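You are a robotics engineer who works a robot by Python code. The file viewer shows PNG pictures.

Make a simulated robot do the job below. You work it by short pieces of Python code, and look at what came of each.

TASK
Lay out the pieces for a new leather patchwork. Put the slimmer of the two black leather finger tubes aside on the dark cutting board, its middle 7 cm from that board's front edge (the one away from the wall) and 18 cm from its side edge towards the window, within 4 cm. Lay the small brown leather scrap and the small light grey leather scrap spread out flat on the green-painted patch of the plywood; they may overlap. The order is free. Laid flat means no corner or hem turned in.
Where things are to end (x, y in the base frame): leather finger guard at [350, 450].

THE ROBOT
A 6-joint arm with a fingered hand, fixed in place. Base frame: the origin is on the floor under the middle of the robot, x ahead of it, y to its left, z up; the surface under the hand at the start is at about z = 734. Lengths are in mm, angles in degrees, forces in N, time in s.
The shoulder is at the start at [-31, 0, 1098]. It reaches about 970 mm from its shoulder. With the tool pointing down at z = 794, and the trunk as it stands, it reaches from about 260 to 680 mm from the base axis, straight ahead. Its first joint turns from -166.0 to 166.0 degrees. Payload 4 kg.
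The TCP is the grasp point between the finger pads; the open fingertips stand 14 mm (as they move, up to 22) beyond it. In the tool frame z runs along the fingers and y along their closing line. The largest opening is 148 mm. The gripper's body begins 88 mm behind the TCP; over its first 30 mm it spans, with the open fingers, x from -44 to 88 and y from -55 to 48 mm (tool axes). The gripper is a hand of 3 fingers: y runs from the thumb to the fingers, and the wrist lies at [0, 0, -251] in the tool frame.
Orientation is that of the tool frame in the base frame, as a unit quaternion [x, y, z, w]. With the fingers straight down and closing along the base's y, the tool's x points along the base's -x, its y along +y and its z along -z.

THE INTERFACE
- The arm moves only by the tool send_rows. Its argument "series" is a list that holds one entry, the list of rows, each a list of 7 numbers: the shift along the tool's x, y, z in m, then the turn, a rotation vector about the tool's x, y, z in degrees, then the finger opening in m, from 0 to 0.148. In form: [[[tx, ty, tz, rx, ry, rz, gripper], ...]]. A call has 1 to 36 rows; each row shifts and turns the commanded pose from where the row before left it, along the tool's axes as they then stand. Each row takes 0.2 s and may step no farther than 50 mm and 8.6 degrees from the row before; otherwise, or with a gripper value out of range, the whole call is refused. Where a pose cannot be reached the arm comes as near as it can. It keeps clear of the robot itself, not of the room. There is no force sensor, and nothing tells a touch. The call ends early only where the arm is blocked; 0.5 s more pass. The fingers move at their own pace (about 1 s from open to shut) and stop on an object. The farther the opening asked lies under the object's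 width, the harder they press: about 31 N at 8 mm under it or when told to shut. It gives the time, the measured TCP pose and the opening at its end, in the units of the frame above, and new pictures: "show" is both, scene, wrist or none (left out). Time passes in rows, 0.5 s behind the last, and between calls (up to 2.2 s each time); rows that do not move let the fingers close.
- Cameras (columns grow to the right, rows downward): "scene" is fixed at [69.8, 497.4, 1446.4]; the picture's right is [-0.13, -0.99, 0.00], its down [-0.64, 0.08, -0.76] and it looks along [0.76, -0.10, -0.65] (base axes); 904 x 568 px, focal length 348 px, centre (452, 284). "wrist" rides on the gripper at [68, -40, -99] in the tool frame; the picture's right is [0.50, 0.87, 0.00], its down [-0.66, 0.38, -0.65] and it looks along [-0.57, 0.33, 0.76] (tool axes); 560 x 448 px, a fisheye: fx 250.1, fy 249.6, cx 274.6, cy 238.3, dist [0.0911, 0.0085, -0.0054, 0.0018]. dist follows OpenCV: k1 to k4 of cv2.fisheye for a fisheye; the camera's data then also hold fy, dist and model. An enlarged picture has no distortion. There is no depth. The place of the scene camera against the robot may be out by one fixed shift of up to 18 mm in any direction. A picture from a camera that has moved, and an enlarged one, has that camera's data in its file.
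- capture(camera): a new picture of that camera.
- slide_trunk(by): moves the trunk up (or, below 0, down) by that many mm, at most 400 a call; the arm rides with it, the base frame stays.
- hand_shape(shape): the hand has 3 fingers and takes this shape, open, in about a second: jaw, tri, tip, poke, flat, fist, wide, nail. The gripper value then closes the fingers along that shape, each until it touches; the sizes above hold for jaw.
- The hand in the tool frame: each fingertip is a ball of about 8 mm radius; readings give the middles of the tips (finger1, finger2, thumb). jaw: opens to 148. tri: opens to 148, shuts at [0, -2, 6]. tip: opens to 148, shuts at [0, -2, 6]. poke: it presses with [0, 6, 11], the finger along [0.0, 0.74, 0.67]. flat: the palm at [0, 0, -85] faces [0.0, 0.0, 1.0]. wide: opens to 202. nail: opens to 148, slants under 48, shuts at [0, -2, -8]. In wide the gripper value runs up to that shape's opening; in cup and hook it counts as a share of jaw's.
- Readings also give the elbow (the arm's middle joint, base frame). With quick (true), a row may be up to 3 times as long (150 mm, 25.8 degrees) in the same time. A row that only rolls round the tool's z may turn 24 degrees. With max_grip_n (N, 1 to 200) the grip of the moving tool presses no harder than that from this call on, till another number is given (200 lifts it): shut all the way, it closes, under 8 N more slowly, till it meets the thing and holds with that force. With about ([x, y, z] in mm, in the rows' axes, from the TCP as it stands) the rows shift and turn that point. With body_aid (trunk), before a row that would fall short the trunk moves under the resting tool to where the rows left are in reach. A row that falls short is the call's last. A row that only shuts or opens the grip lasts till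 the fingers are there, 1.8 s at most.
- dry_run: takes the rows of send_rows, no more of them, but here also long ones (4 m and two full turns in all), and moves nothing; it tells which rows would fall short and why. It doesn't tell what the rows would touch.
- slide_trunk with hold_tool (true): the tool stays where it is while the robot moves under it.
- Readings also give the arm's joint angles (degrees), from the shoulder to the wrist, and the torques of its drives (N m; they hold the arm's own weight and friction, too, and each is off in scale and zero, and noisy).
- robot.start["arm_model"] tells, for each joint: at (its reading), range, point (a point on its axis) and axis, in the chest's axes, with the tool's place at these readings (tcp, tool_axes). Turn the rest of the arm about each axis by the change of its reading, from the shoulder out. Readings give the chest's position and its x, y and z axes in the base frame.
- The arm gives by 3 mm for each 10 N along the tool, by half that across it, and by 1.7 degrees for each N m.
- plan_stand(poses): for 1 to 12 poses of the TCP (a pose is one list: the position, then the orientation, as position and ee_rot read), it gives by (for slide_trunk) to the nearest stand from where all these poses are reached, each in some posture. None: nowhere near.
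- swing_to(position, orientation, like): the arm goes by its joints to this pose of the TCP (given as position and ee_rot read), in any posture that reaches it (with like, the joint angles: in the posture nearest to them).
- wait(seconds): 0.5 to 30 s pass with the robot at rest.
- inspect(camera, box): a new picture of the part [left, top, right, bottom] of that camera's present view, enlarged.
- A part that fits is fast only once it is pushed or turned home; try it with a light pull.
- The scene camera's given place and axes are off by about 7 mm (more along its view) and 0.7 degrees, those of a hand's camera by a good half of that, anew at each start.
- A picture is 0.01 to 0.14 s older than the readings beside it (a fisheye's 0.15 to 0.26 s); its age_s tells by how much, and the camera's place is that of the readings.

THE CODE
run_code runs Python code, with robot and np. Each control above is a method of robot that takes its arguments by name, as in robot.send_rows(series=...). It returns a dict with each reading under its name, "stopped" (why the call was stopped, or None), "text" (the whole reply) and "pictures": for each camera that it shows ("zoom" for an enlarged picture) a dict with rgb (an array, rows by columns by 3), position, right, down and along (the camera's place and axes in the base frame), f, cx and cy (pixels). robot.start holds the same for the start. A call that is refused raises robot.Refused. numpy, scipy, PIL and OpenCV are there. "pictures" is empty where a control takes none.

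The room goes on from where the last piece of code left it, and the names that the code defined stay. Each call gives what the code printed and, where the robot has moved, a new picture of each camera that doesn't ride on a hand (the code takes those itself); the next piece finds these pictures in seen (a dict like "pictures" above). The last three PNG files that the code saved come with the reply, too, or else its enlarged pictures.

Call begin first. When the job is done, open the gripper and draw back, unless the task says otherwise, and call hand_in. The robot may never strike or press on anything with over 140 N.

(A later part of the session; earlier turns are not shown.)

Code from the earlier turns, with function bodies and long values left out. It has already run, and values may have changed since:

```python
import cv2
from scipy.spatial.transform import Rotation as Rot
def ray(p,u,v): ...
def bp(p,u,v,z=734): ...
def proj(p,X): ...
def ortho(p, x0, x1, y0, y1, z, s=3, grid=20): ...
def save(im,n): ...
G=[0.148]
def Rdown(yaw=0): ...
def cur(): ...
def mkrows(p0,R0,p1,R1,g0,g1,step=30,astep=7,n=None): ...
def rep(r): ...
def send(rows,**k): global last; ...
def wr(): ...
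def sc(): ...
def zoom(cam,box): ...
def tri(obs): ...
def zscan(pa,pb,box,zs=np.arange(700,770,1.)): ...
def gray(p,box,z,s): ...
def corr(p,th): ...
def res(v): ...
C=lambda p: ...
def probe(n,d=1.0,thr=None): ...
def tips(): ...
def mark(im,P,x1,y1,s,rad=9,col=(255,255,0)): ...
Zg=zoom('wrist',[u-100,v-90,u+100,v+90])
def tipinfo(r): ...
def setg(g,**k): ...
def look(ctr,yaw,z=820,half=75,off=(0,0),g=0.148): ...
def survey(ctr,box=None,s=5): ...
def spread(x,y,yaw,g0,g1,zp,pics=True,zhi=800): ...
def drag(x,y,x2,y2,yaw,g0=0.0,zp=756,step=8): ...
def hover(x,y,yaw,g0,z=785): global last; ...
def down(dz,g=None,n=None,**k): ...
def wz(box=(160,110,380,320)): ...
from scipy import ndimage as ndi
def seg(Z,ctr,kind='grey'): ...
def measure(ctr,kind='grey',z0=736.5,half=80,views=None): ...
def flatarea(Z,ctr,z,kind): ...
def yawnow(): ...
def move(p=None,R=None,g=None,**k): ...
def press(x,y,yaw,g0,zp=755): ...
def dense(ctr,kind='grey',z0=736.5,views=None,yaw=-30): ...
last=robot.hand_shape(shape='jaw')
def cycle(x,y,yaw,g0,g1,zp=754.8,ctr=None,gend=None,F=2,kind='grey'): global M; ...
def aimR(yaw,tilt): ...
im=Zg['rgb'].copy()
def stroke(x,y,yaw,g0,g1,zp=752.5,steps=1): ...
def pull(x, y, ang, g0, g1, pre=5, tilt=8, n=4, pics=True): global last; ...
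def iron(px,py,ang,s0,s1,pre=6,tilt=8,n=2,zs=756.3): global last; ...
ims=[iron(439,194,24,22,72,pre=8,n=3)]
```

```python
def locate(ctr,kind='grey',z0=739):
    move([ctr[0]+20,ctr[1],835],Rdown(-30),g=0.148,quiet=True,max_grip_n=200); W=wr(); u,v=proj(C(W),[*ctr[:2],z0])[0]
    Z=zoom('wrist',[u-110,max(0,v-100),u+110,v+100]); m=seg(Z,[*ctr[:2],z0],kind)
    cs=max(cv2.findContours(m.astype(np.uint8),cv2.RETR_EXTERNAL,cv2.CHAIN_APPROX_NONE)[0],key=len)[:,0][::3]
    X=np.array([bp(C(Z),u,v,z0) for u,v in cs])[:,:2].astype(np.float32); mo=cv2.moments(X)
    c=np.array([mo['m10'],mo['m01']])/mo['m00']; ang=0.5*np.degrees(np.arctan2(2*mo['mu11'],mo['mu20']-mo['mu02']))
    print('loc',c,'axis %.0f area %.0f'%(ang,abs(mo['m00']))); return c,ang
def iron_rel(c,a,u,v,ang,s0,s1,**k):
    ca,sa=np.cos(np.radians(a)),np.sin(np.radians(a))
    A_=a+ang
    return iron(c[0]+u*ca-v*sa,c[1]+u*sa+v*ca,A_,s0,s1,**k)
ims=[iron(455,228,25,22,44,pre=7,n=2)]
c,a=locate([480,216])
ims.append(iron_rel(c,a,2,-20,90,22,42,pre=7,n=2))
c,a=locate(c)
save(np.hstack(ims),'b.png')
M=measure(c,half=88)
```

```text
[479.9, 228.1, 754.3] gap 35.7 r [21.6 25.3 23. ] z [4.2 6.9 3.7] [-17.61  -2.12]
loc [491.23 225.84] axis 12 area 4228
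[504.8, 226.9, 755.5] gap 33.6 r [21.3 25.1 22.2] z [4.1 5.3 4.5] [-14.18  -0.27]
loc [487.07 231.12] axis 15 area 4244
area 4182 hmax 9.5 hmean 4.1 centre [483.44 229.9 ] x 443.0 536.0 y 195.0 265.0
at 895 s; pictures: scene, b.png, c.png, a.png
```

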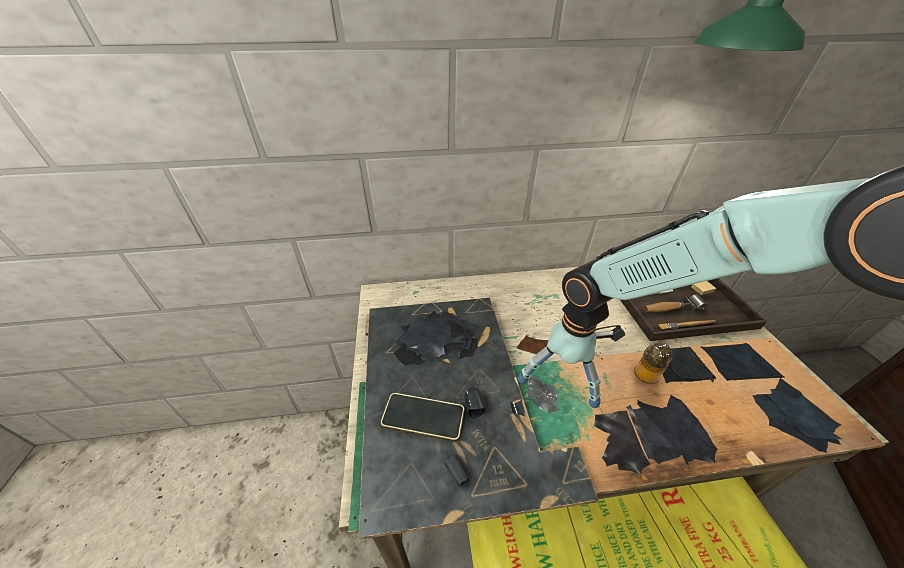

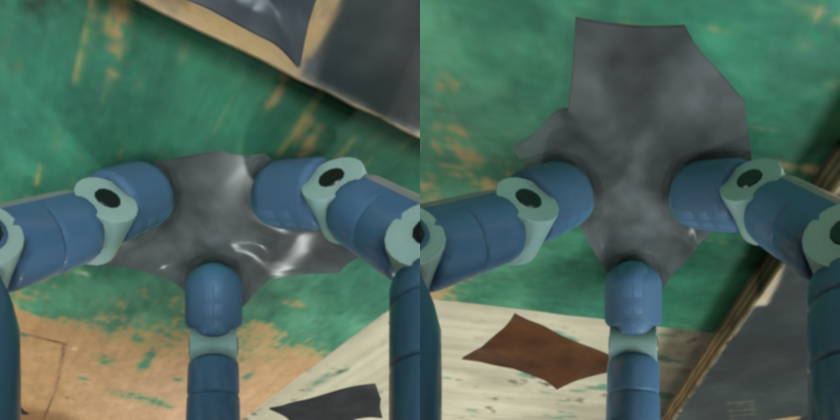

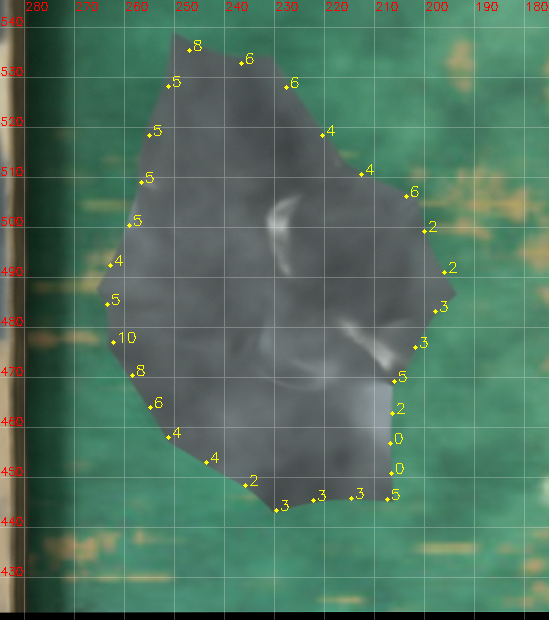

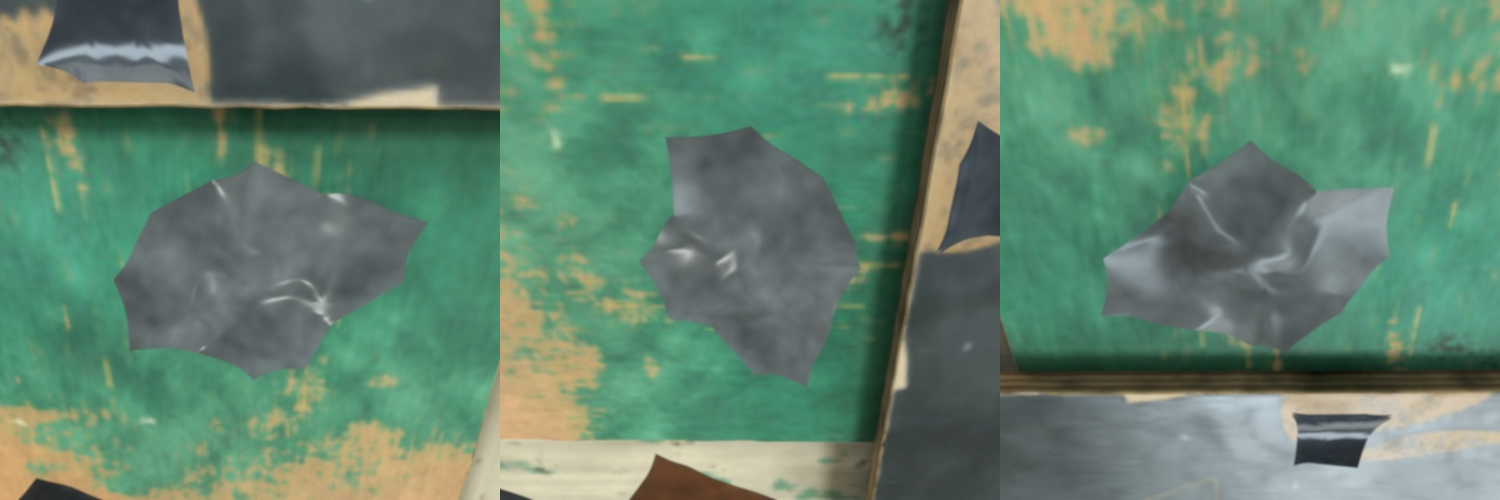

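```python
def outline(Z,ctr,z,kind,dil=0):
    m=seg(Z,ctr,kind)
    if dil: m=ndi.binary_dilation(m,iterations=dil)
    cs=max(cv2.findContours(m.astype(np.uint8),cv2.RETR_EXTERNAL,cv2.CHAIN_APPROX_NONE)[0],key=len)[:,0]
    return np.array([bp(C(Z),u,v,z) for u,v in cs])[:,:2]
O=outline(Zg,[391,-160,736],736.5,'grey',dil=2)
N=outline(M['Zs'][1],[*M['c'],741],740.5,'grey',dil=1)
ar=lambda X:abs(np.sum(X[:,0]*np.roll(X[:,1],1)-X[:,1]*np.roll(X[:,0],1)))/2
print(ar(O),ar(N))
def cen(X):
    mo=cv2.moments(X.astype(np.float32)); return np.array([mo['m10'],mo['m01']])/mo['m00']
from scipy.spatial import cKDTree
def overlay(O,N,Z,z,rng):
    O0=O-cen(O); cN=cen(N); t=cKDTree(N-cN); best=min(((t.query(O0@Rot.from_euler('z',a,degrees=True).as_matrix()[:2,:2].T)[0].mean(),a) for a in rng))
    Oa=O0@Rot.from_euler('z',best[1],degrees=True).as_matrix()[:2,:2].T+cN
    box=(cN[0]-62,cN[0]+62,cN[1]-55,cN[1]+55); im=ortho(C(Z),*box,z,s=6,grid=0)
    for q in Oa: cv2.circle(im,(int((box[3]-q[1])*6),int((box[1]-q[0])*6)),1,(255,0,0),-1)
    print(best); return im
im=overlay(O,N,M['Zs'][1],740.5,np.arange(-110,-40,1.))
im0=np.rot90(ortho(C(Zg),391-55,391+55,-160-62,-160+62,736.5,s=6,grid=0),-1)
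enh=lambda a:np.clip((a.astype(float)-60)*3,0,255).astype(np.uint8)
save(np.hstack([im,np.ascontiguousarray(im0)]),'a.png'); save(np.hstack([enh(im),enh(im0)]),'b.png')
```

```text
Traceback (most recent call last):
  File "code70", line 8, in <module>
    N=outline(M['Zs'][1],[*M['c'],741],740.5,'grey',dil=1)
  File "code70", line 3, in outline
    m=seg(Z,ctr,kind)
  File "code49", line 8, in seg
    u,v=proj(C(Z),ctr)[0].astype(int);
        ~~~~^^^^^^^^^^
  File "code2", line 16, in proj
    X=np.atleast_2d(np.array(X,float))-p['position']
      ~~~~~~~~~~~~~~~~~~~~~~~~~~~~~~~~^~~~~~~~~~~~~~
ValueError: operands could not be broadcast together with shapes (1,4) (3,)
at 895 s; pictures: none, as the robot has not moved
```

```python
N=outline(M['Zs'][1],[*M['c'][:2],741],740.5,'grey',dil=1)
ar=lambda X:abs(np.sum(X[:,0]*np.roll(X[:,1],1)-X[:,1]*np.roll(X[:,0],1)))/2
print(ar(O),ar(N))
def cen(X):
    mo=cv2.moments(X.astype(np.float32)); return np.array([mo['m10'],mo['m01']])/mo['m00']
from scipy.spatial import cKDTree
def overlay(O,N,Z,z,rng):
    O0=O-cen(O); cN=cen(N); t=cKDTree(N-cN); best=min(((t.query(O0@Rot.from_euler('z',a,degrees=True).as_matrix()[:2,:2].T)[0].mean(),a) for a in rng))
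    Oa=O0@Rot.from_euler('z',best[1],degrees=True).as_matrix()[:2,:2].T+cN
    box=(cN[0]-62,cN[0]+62,cN[1]-55,cN[1]+55); im=ortho(C(Z),*box,z,s=6,grid=0)
    for q in Oa: cv2.circle(im,(int((box[3]-q[1])*6),int((box[1]-q[0])*6)),1,(255,0,0),-1)
    print(best); return im
im=overlay(O,N,M['Zs'][1],740.5,np.arange(-110,-40,1.))
im0=np.rot90(ortho(C(Zg),391-55,391+55,-160-62,-160+62,736.5,s=6,grid=0),-1)
im0=cv2.resize(np.ascontiguousarray(im0),im.shape[1::-1])
enh=lambda a:np.clip((a.astype(float)-60)*3,0,255).astype(np.uint8)
save(np.hstack([im,im0]),'a.png'); save(np.hstack([enh(im),enh(im0)]),'b.png')
```

```text
4931.358958396668 4277.1691893707975
(np.float64(2.3726215674643045), np.float64(-64.0))
at 895 s; pictures: a.png, b.png
```

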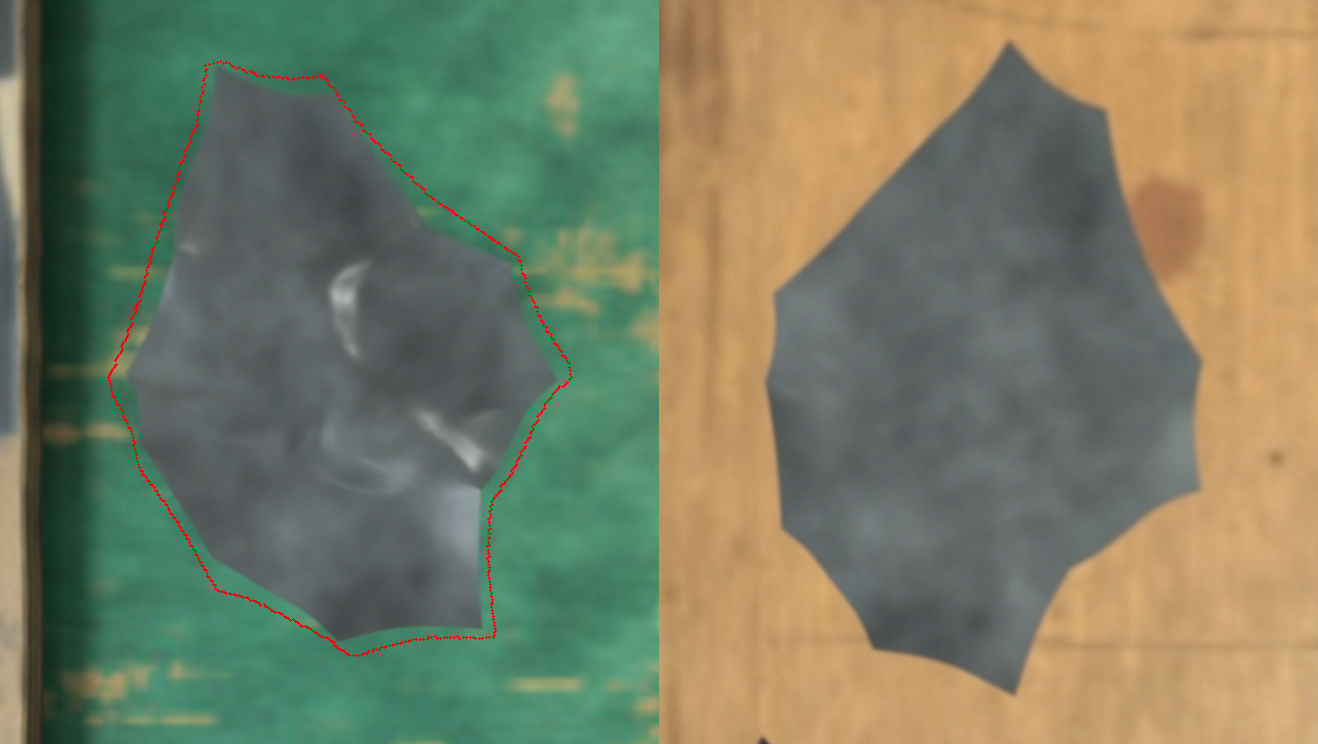

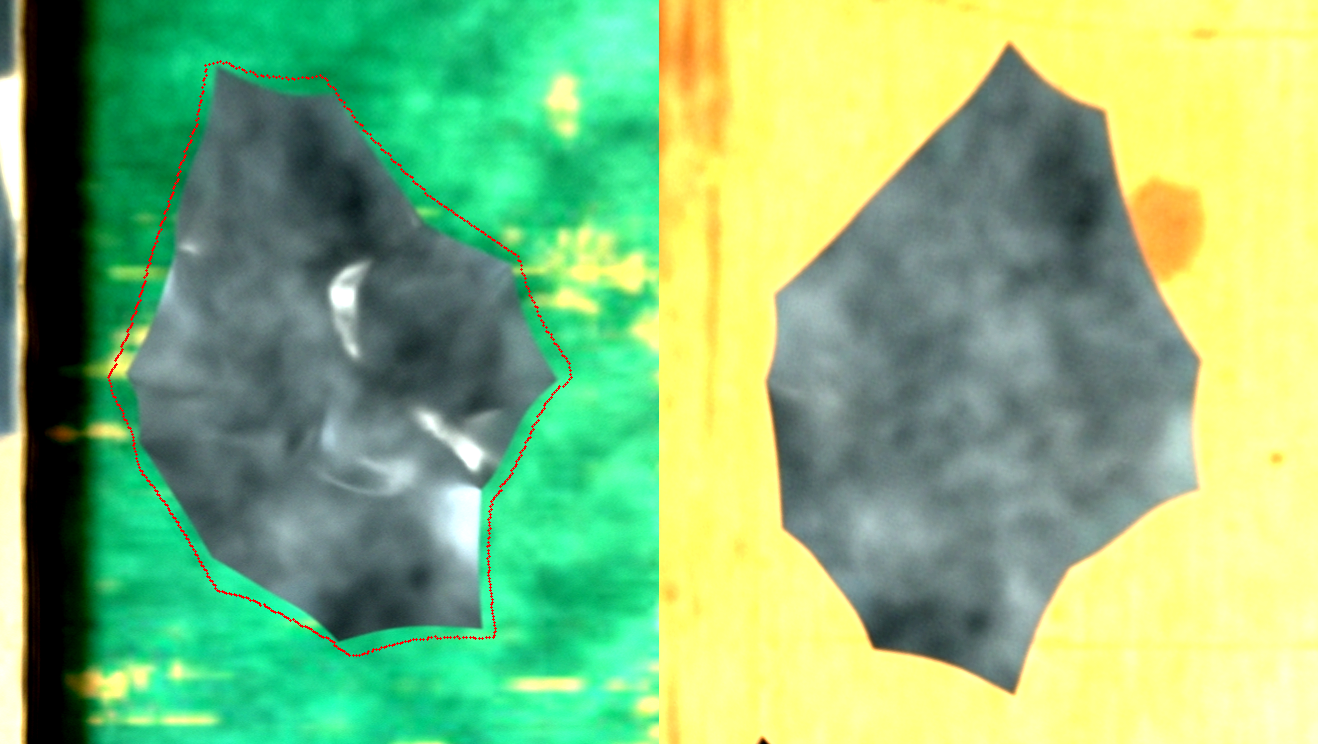

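```python
c=np.array([487.,231.]); a=15
ims=[iron_rel(c,a,-20,15,-38,22,50,pre=8,n=2)]
c,a=locate(c)
if c[1]>222:
    drag(c[0],c[1],480,212,-30,g0=0.008,zp=755); c,a=locate([480,212])
ims.append(iron_rel(c,a,-22,-17,45,22,50,pre=8,n=2))
c,a=locate(c)
save(np.hstack(ims),'b.png')
M=measure(c,half=88)
```

```text
[479.7, 221.0, 755.8] gap 42.5 r [23.6 28.6 26.1] z [3.8 4.7 4.7] [-16.12  -0.48]
loc [505.38 224.88] axis 20 area 4183
t 920.9 pos [505.1, 225.4, 755.5] rot [-179.9    0.4  149.8] gap 6.8 stop None
gap 6.8 r [12.5 11.6 11.5] z [5.5 6.5 6.8] [0.36, -22.17, 0.34, -2.28, -0.23, 0.11, 0.21]
t 922.2 pos [479.6, 211.5, 755.6] rot [-179.9    0.4  149.9] gap 8.0 stop None
gap 8.0 r [11.6 12.5 11.5] z [6.4 5.7 6.8] [-1.54, -21.07, 0.81, -2.6, -0.04, 0.42, 0.25]
loc [482.41 213.45] axis 21 area 4216
[489.0, 204.0, 756.2] gap 42.5 r [23.  28.5 26.7] z [4.5 5.7 4.5] [-15.15  -1.24]
loc [487.9  234.06] axis 24 area 4225
area 4231 hmax 10.0 hmean 0.6 centre [484.73 234.16] x 445.0 535.0 y 198.0 270.0
at 951 s; pictures: scene, b.png, c.png, a.png
```

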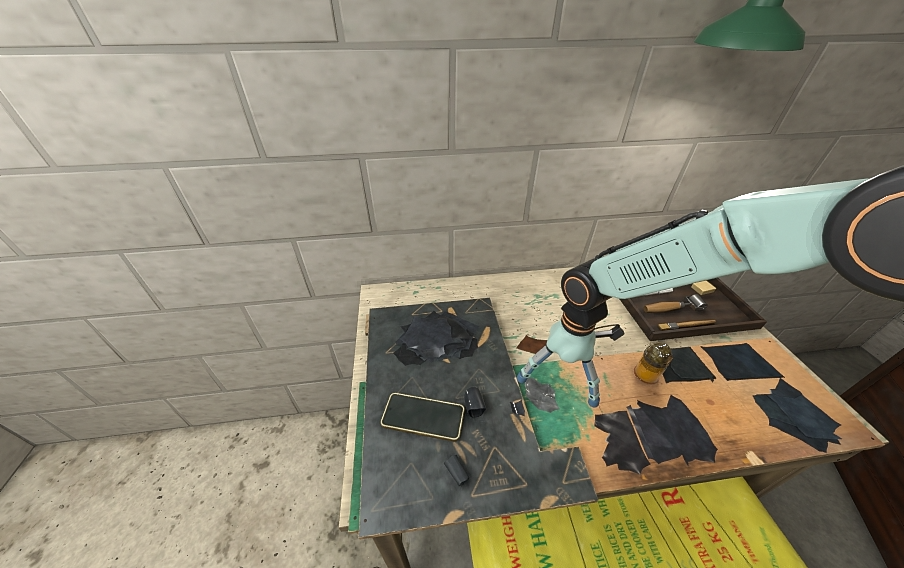

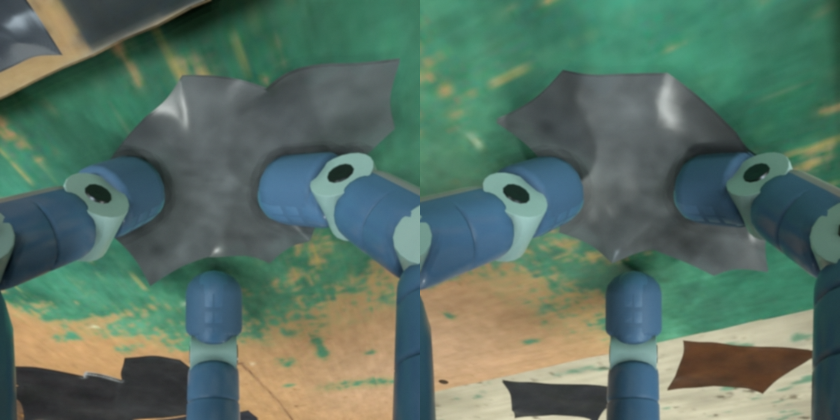

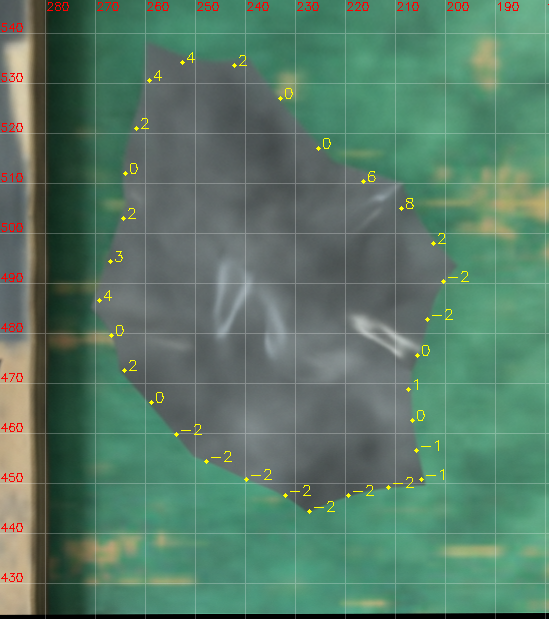

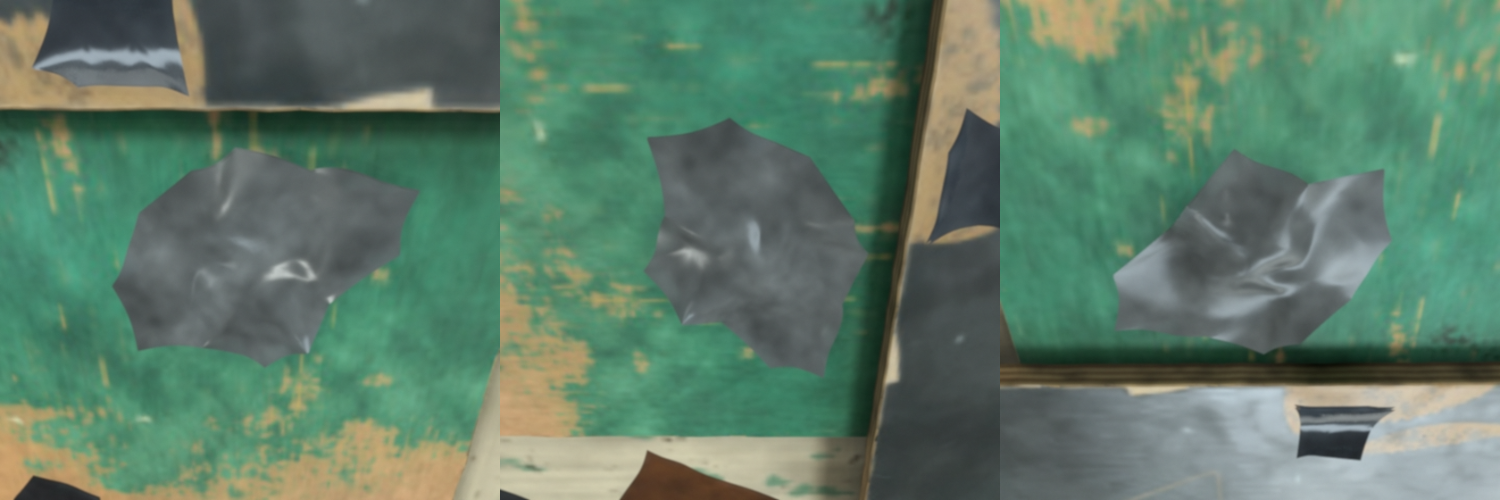

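```python
drag(484,233,434,228,-30,g0=0.014,zp=755)
c,a=locate([437,229]); cg=c
move([620,200,830],Rdown(-11),g=0.148)
W=wr(); u,v=proj(C(W),[625,200,724])[0]
Zb2=zoom('wrist',[u-90,v-80,u+90,v+80])
save(ortho(C(Zb2),560,700,130,290,724.6,s=5,grid=10),'b.png')
```

```text
t 957.2 pos [485.1, 232.8, 756.6] rot [-180.    0.  150.] gap 13.4 stop None
gap 13.4 r [14.5 14.2 15.4] z [5.9 6.2 5.8] [-1.2, -23.2, 0.76, -2.88, -0.11, 0.03, 0.24]
t 958.9 pos [433.5, 228.6, 754.6] rot [180.    0.1 150. ] gap 14.5 stop None
gap 14.5 r [15.6 15.  15.4] z [5.7 5.4 5.8] [-0.36, -20.4, 0.05, -1.04, 0.14, 0.33, 0.22]
loc [437.53 230.81] axis 23 area 4222
t 963.2 pos [620.9, 198.4, 830.8] rot [179.9  -0.1 168.6] gap 147.6 stop None
at 964 s; pictures: scene, b.png
```

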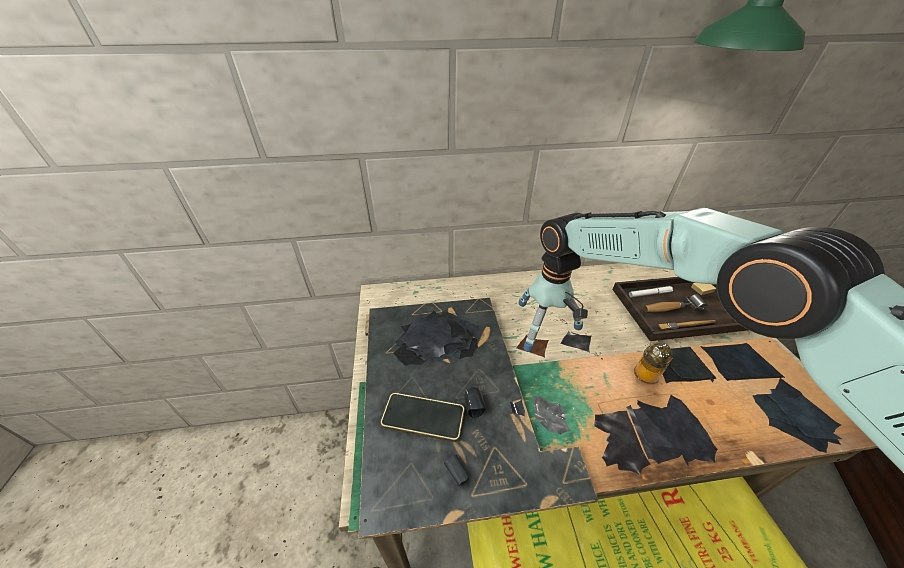

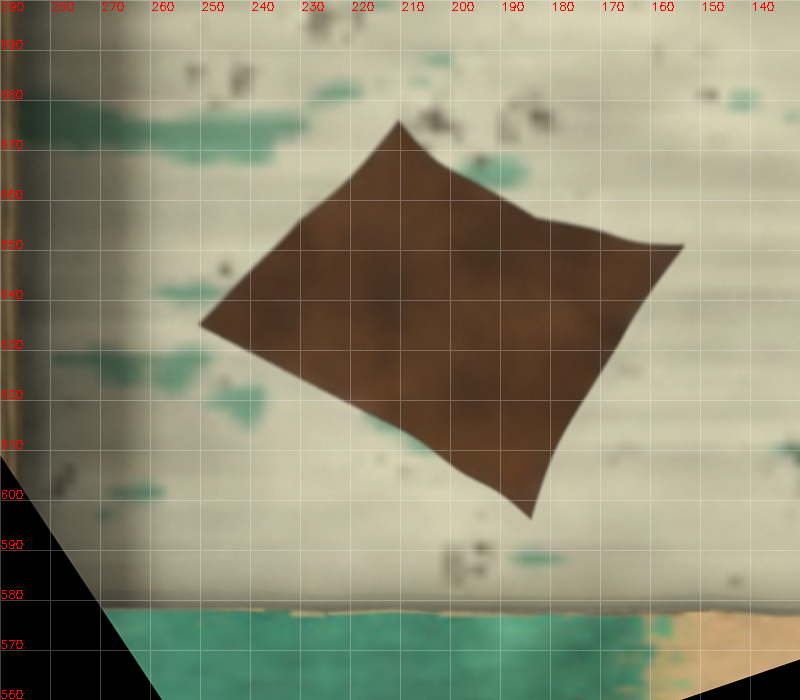

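```python
ang=109; yaw=ang-120; Rb=aimR(yaw,-8); r0=27.5; g0=(r0-8)/500
mid=np.array([630.5,195.5]); t=mid-Rb.apply([0.433*r0,-0.25*r0,10])[:2]
hover(t[0],t[1],yaw,g0,z=790)
move([*t,765],Rb,step=8,max_grip_n=1)
move([*t,753],Rb,step=4)
def vstep(d,R=None,g=None,**k):
    R=R or cur()[1]; d=np.array(d,float); n=max(1,int(np.ceil(np.linalg.norm(d)/3))); dv=R.inv().apply(d)/1000/n
    r=send([[*dv,0,0,0,G[0] if g is None else g]]*n,**k); print(r['position'],tipinfo(r),np.array(r['joint torques'])[[1,3]]); return r
z0=last['position'][2]
for i in range(10):
    r=vstep([0,0,-1],Rb)
    if r['position'][2]-(z0-i-1)>2.2: break
W=wr(); save(W['rgb'],'a.png'); im=ortho(C(W),560,700,130,290,724.6,s=4,grid=10); mark(im,tips(),700,290,4); save(im,'b.png'); print(tips())
```

```text
t 968.5 pos [641.5, 199.7, 763.9] rot [176.3   6.8 168.6] gap 37.9 stop None
t 969.4 pos [641.6, 199.4, 753.6] rot [175.8   7.2 168.5] gap 37.9 stop None
[643.5, 199.4, 752.5] gap 37.9 r [27.4 27.  27.7] z [5.6 5.8 5.7] [-27.03  -5.56]
[643.8, 198.6, 752.0] gap 37.9 r [27.4 27.  27.7] z [5.6 5.8 5.7] [-27.17  -5.7 ]
[642.5, 198.1, 750.4] gap 37.9 r [27.4 27.  27.7] z [5.6 5.8 5.7] [-27.35  -5.44]
[643.0, 198.9, 749.7] gap 37.9 r [27.4 27.  27.7] z [5.6 5.8 5.7] [-26.45  -5.28]
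[642.5, 197.7, 748.6] gap 37.9 r [27.4 27.  27.7] z [5.6 5.8 5.7] [-26.72  -4.77]
[643.2, 196.3, 748.2] gap 37.9 r [27.4 27.  27.7] z [5.6 5.8 5.7] [-26.54  -5.29]
[642.0, 197.9, 747.9] gap 37.9 r [27.4 27.  27.7] z [5.6 5.8 5.7] [-27.14  -5.15]
[643.3, 197.3, 747.0] gap 38.0 r [27.4 27.  27.7] z [5.6 5.8 5.7] [-26.89  -4.93]
[642.6, 199.0, 746.0] gap 40.3 r [27.4 27.  28.2] z [5.6 5.8 4.4] [-25.87  -5.2 ]
[642.6, 199.0, 745.9] gap 39.7 r [27.4 27.  28.5] z [5.6 5.8 5.8] [-23.29  -3.93]
[[622.78 217.16 738.31]
 [668.64 208.11 744.12]
 [638.33 171.3  738.13]]
at 975 s; pictures: scene, a.png, b.png
```

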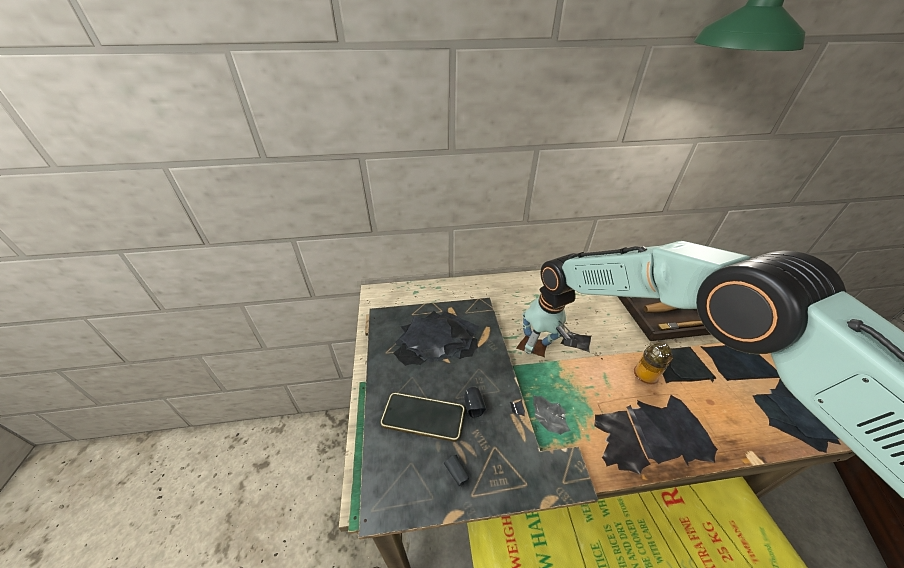

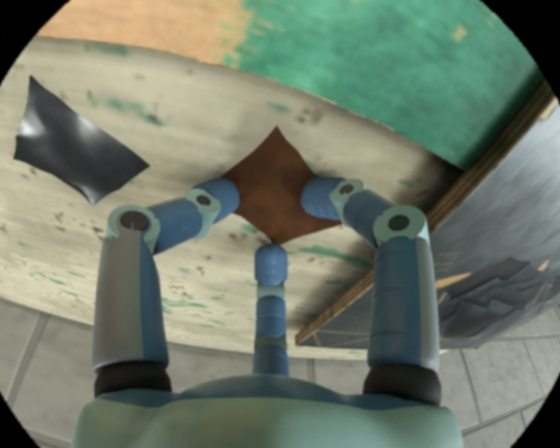

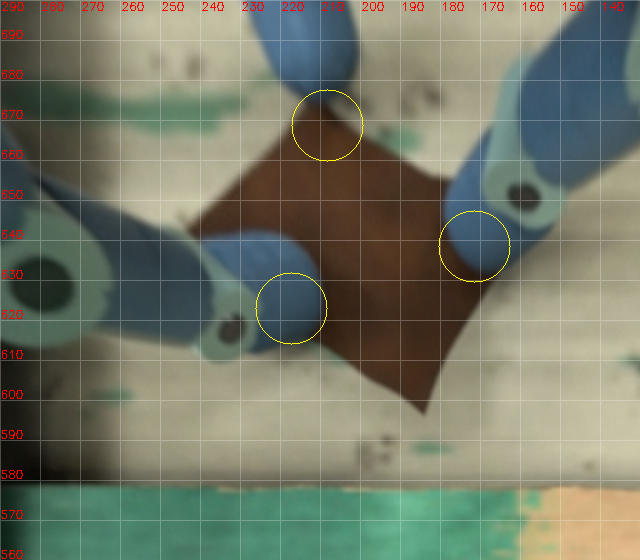

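```python
ims=[];ss=[]
for g in [0.032,0.026]:
    r=setg(g,max_grip_n=3); print(tipinfo(r)); ims.append(wz((180,100,370,290))); last=robot.wait(seconds=.5); print(tipinfo(last))
    ss.append(zoom('scene',[505,320,565,375]))
save(np.hstack(ims),'a.png'); save(np.hstack([s_['rgb'] for s_ in ss]),'b.png')
```

```text
gap 35.4 r [22.8 22.2 23.9] z [5.3 5.  5.4]
gap 30.8 r [21.6 19.5 21. ] z [5.2 4.3 5.6]
gap 28.1 r [19.5 18.4 19.8] z [5.4 3.7 5. ]
gap 23.9 r [18.4 18.6 20. ] z [5.4 4.1 6. ]
at 979 s; pictures: scene, a.png, b.png
```

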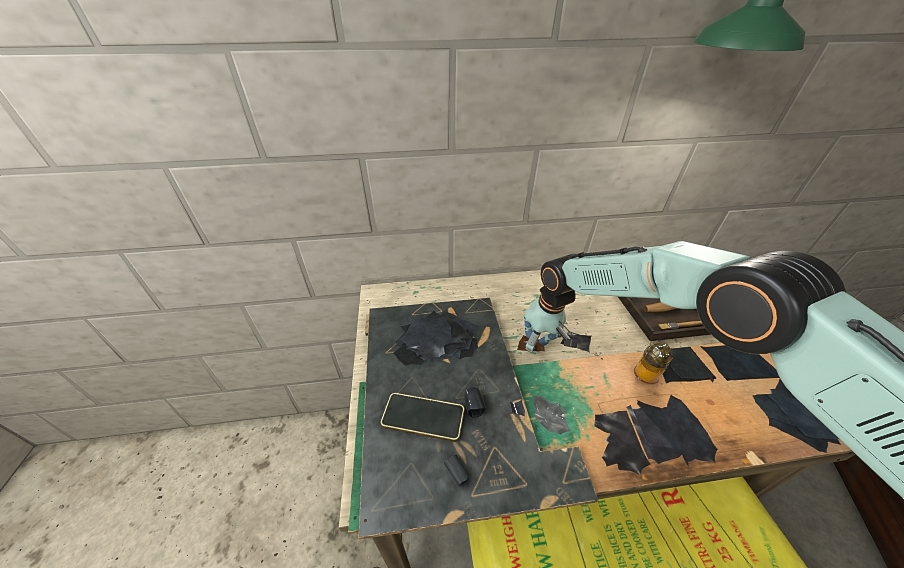

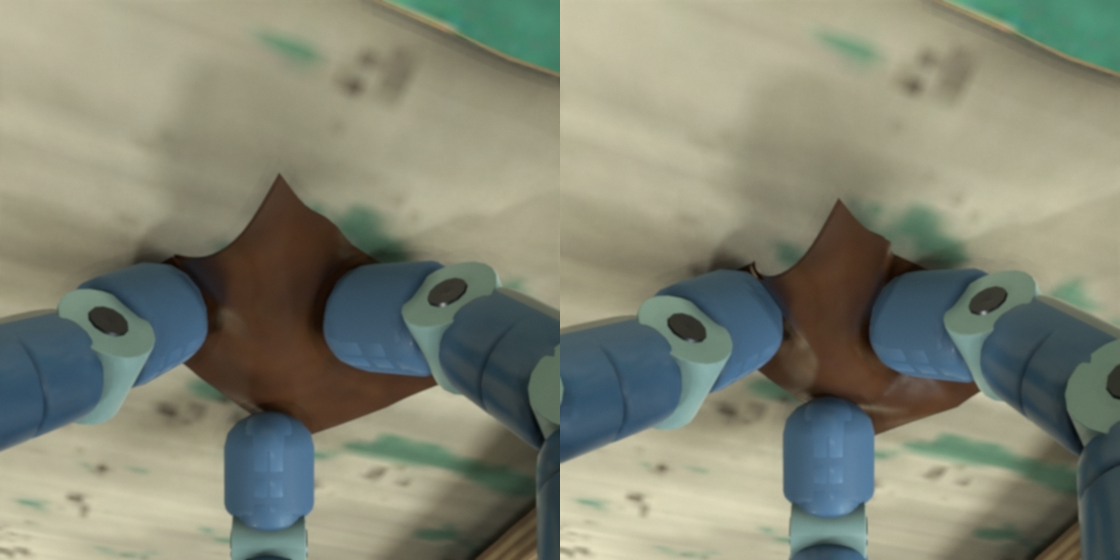

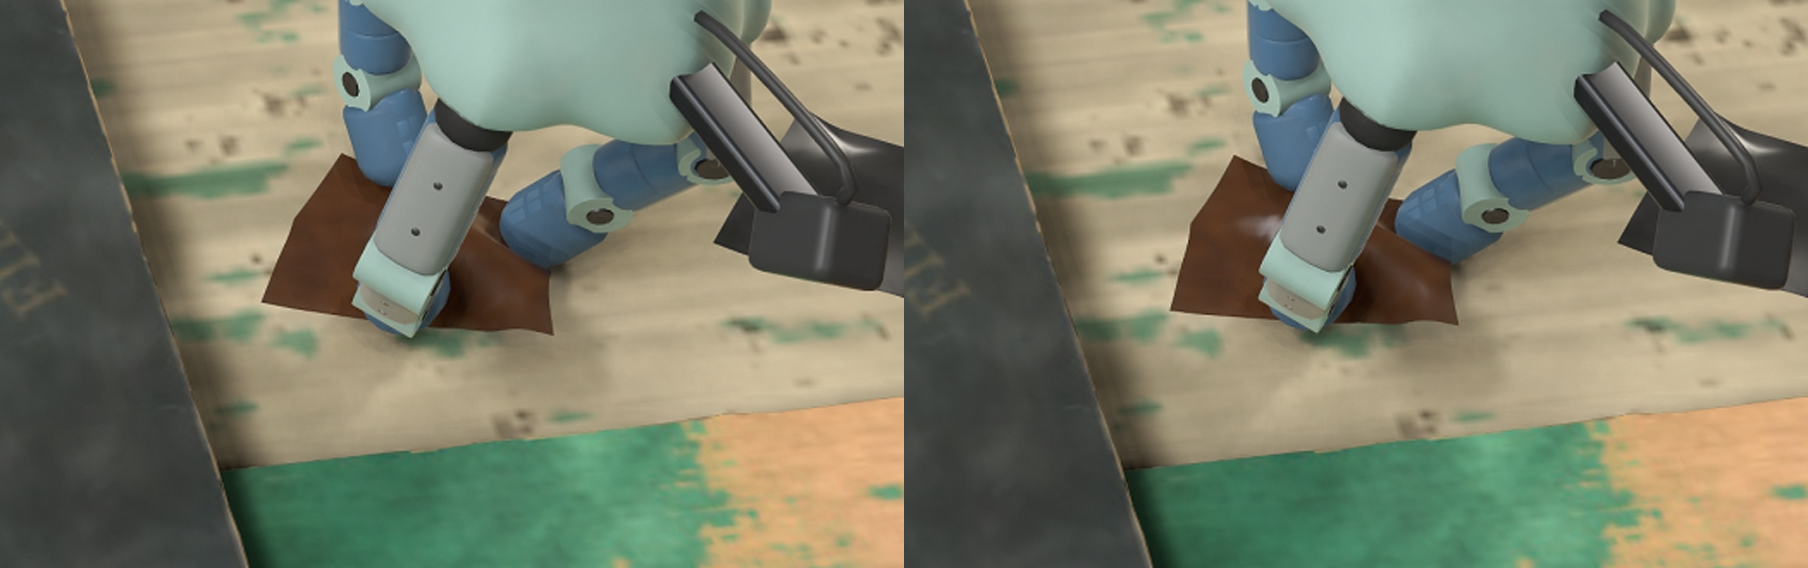

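```python
Zw=zoom('wrist',(180,60,370,250)); Zs_=zoom('scene',[505,320,565,375])
save(np.hstack([Zw['rgb'],Zs_['rgb'][:560]]),'a.png')
def tipof(Z):
    a=Z['rgb'].astype(float); m=(a[...,0]>a[...,1]*1.3)&(a[...,0]<140); m=ndi.binary_opening(m); lab,n=ndi.label(m); m=lab==np.bincount(lab[lab>0]).argmax()
    v,u=np.nonzero(m); i=v.argmin(); return u[i],v[i]
u,v=tipof(Zw); print(u,v)
o,dd=ray(C(Zw),u,v)
for x in (598,601,604,607): print(x,o+dd*(x-o[0])/dd[0])
# scene offset from a table mark: the small green dash
print('dash scene',bp(Zs_,571,417,724.6),'wrist ref (588.3,177)')
print('tip scene at z',[bp(Zs_,554,324,z) for z in (724.6,735,740,745)])
```

```text
269 328
598 [598.   183.13 749.35]
601 [601.   184.1  744.17]
604 [604.   185.08 738.99]
607 [607.   186.05 733.82]
dash scene [585.78 187.71 724.6 ] wrist ref (588.3,177)
tip scene at z [array([614.21, 182.33, 724.6 ]), array([606.37, 186.87, 735.  ]), array([602.6 , 189.05, 740.  ]), array([598.82, 191.23, 745.  ])]
at 979 s; pictures: a.png
```

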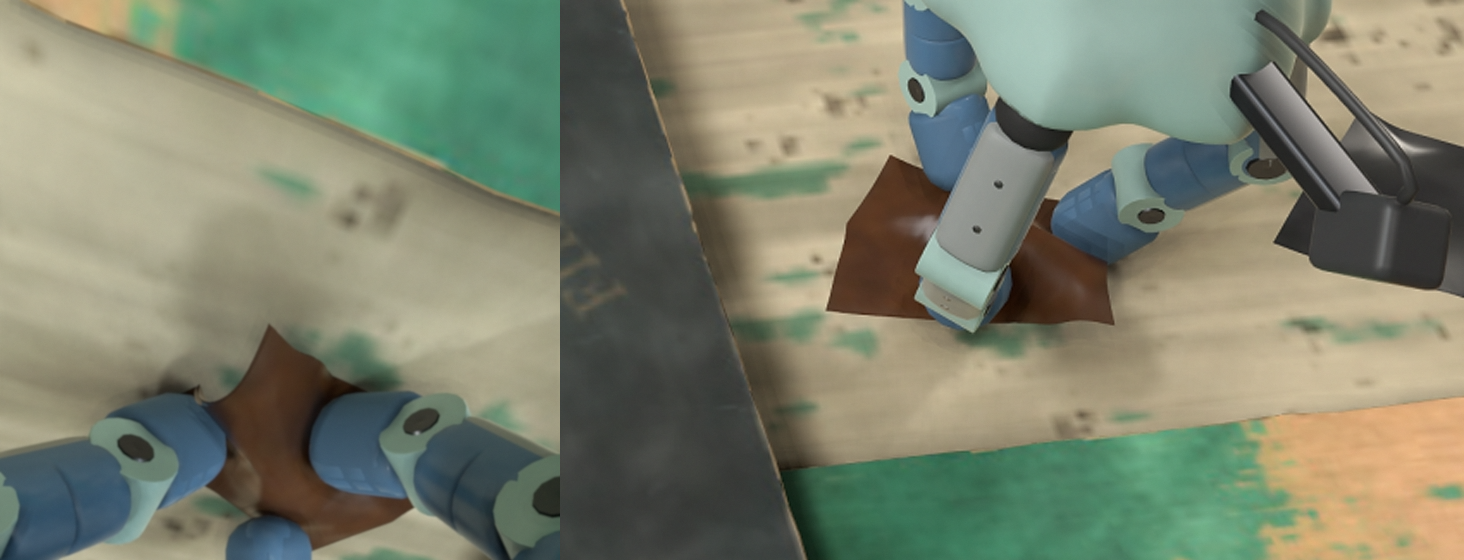

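```python
last=robot.wait(seconds=.5)
p0,R0=cur(); T=tips(); mid=(T[0]+T[2])/2; print(T)
Rz=Rot.from_euler('z',-17,degrees=True)
p1=mid+Rz.apply(p0-mid)+np.array([-28,8,0]); R1=Rz*R0
r=send(mkrows(p0,R0,p1,R1,G[0],G[0],n=9)); rep(r); print(tipinfo(r),r['joint torques'],tips())
a=wz((170,90,380,290)); b=zoom('scene',[505,325,565,380])['rgb'][:560]
save(np.hstack([a,b]),'a.png')
```

```text
[[629.45 210.59 737.56]
 [659.68 204.18 741.1 ]
 [638.99 178.53 736.8 ]]
t 981.2 pos [615.3, 202.4, 744.6] rot [175.8   7.1 151.9] gap 21.6 stop None
gap 21.6 r [18.7 18.  16.7] z [5.1 5.8 5.5] [-1.62, -23.27, 0.78, -2.5, 0.03, 0.38, 0.29] [[606.64 218.52 738.29]
 [633.95 203.54 741.45]
 [607.76 188.   737.87]]
at 982 s; pictures: scene, a.png
```

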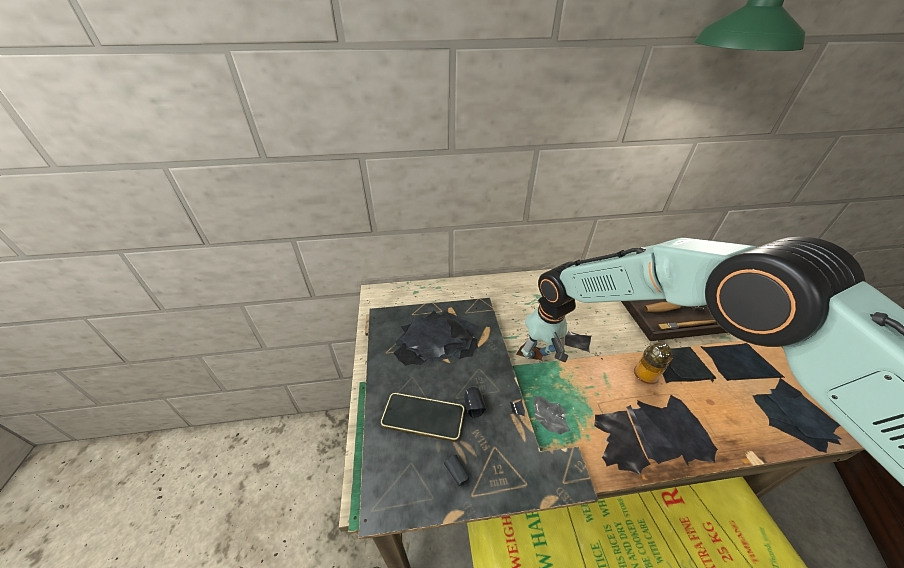

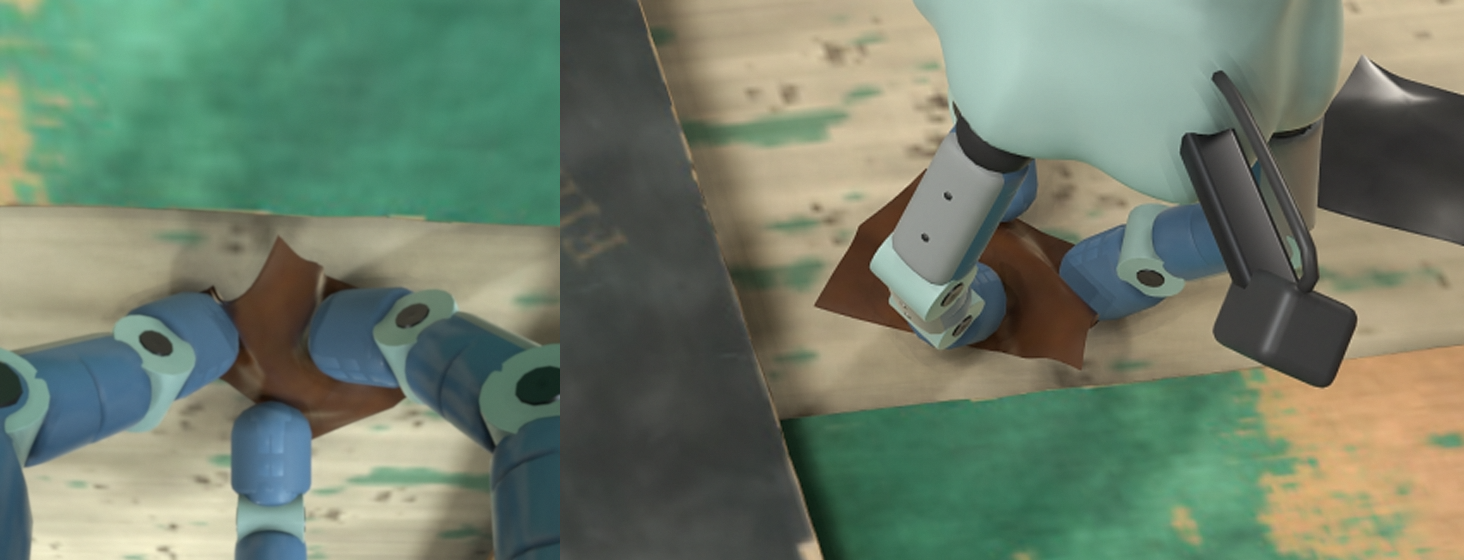

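```python
vstep([-15,0,0]); print(tips())
a=wz((170,90,380,290))
r=setg(0.038,max_grip_n=1); print(tipinfo(r)); b=wz((170,90,380,290)); c_=zoom('scene',[505,330,565,385])['rgb'][:560]
save(np.hstack([a,b]),'a.png'); save(c_,'b.png')
```

```text
[600.6, 203.4, 744.7] gap 21.1 r [18.7 18.  16.7] z [5.1 5.8 5.5] [-23.55  -3.25]
[[591.94 219.52 738.39]
 [619.25 204.54 741.55]
 [593.06 189.   737.97]]
gap 39.5 r [26.5 26.4 26.2] z [5.9 5.7 4.6]
at 985 s; pictures: scene, a.png, b.png
```

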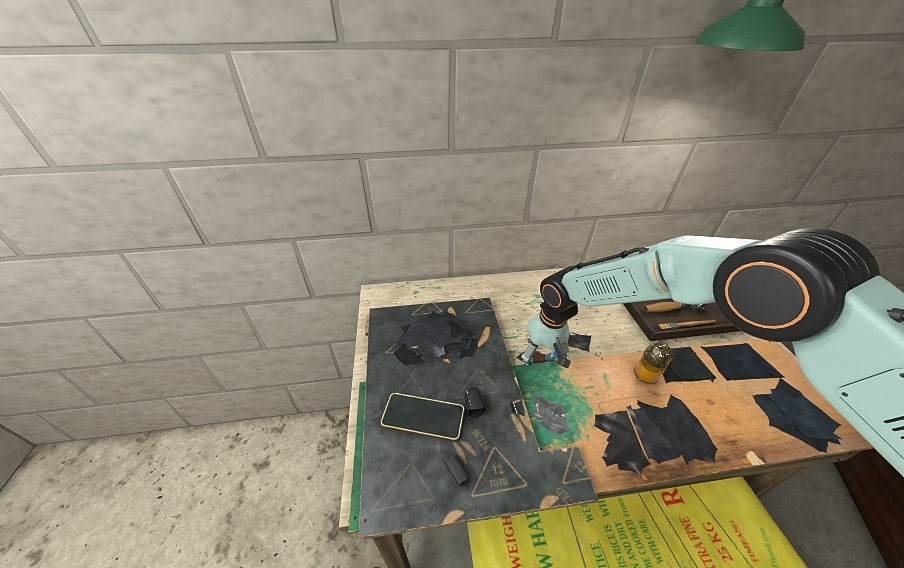

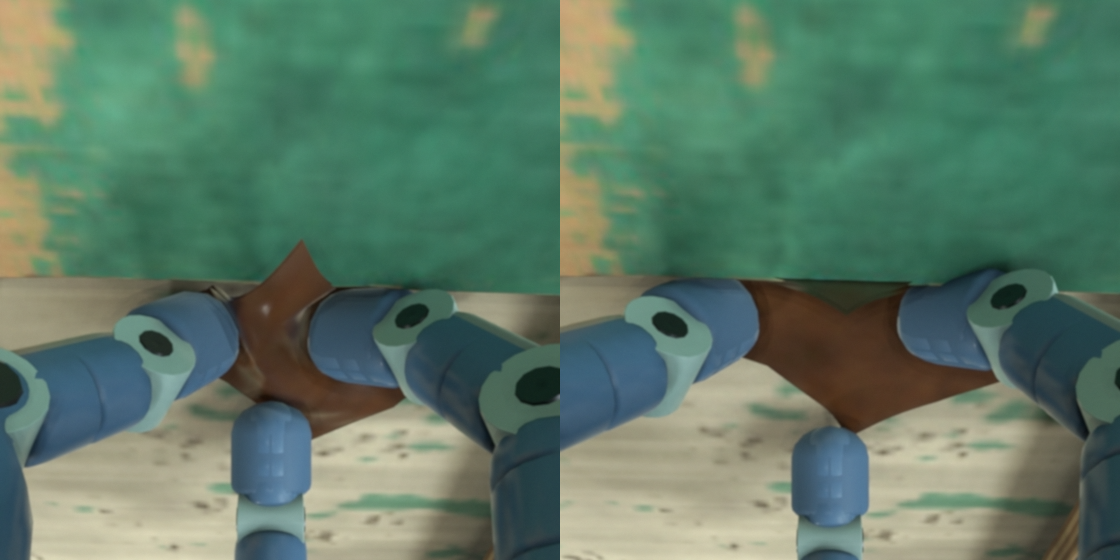

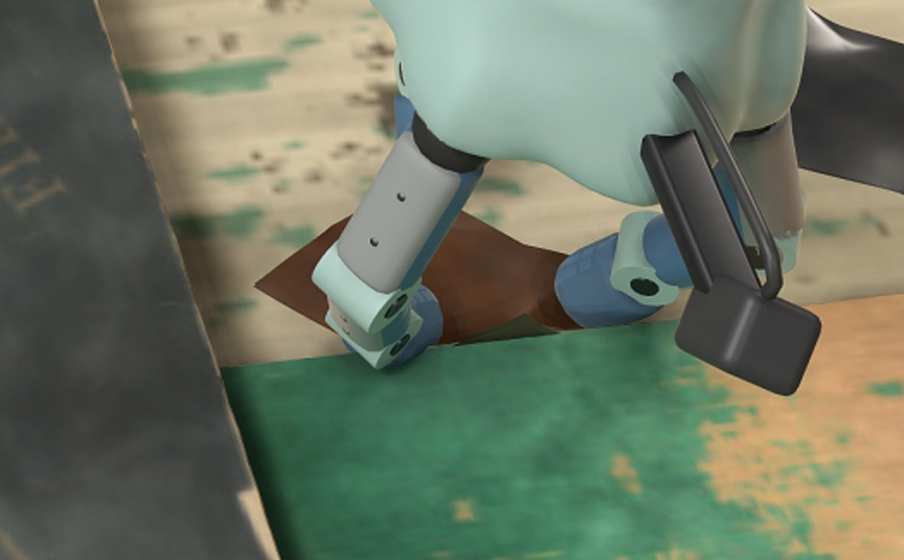

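```python
vstep([0,0,9]); a=wz((170,90,380,290))
vstep([0,0,20]); 
move([600,203,810],Rdown(-30),g=0.1,max_grip_n=200)
move([600,203,810],Rdown(-30),g=0.148)
W=wr(); u,v=proj(C(W),[595,203,730])[0]; Z1=zoom('wrist',[u-80,v-80,u+80,v+80])
move([600,203,820],Rdown(-120)); W=wr(); u,v=proj(C(W),[595,203,730])[0]; Z2=zoom('wrist',[u-80,v-80,u+80,v+80])
save(np.hstack([a,Z1['rgb'],Z2['rgb']]),'a.png'); save(zoom('scene',[505,330,565,385])['rgb'],'b.png')
```

```text
[600.5, 204.0, 753.1] gap 39.1 r [27.7 26.4 28.5] z [6.  5.7 5.5] [-25.56  -4.47]
[600.8, 204.5, 772.6] gap 37.3 r [27.7 26.4 27.9] z [5.2 5.7 6.6] [-25.56  -4.36]
t 989.5 pos [599.5, 200.9, 809.9] rot [-179.9    0.5  150. ] gap 97.2 stop None
t 990.2 pos [601.9, 204.3, 810.2] rot [179.8  -0.2 150. ] gap 140.4 stop None
t 993.7 pos [599.7, 202.4, 820.8] rot [-179.7    0.1   59.6] gap 147.8 stop None
at 994 s; pictures: scene, a.png, b.png
```

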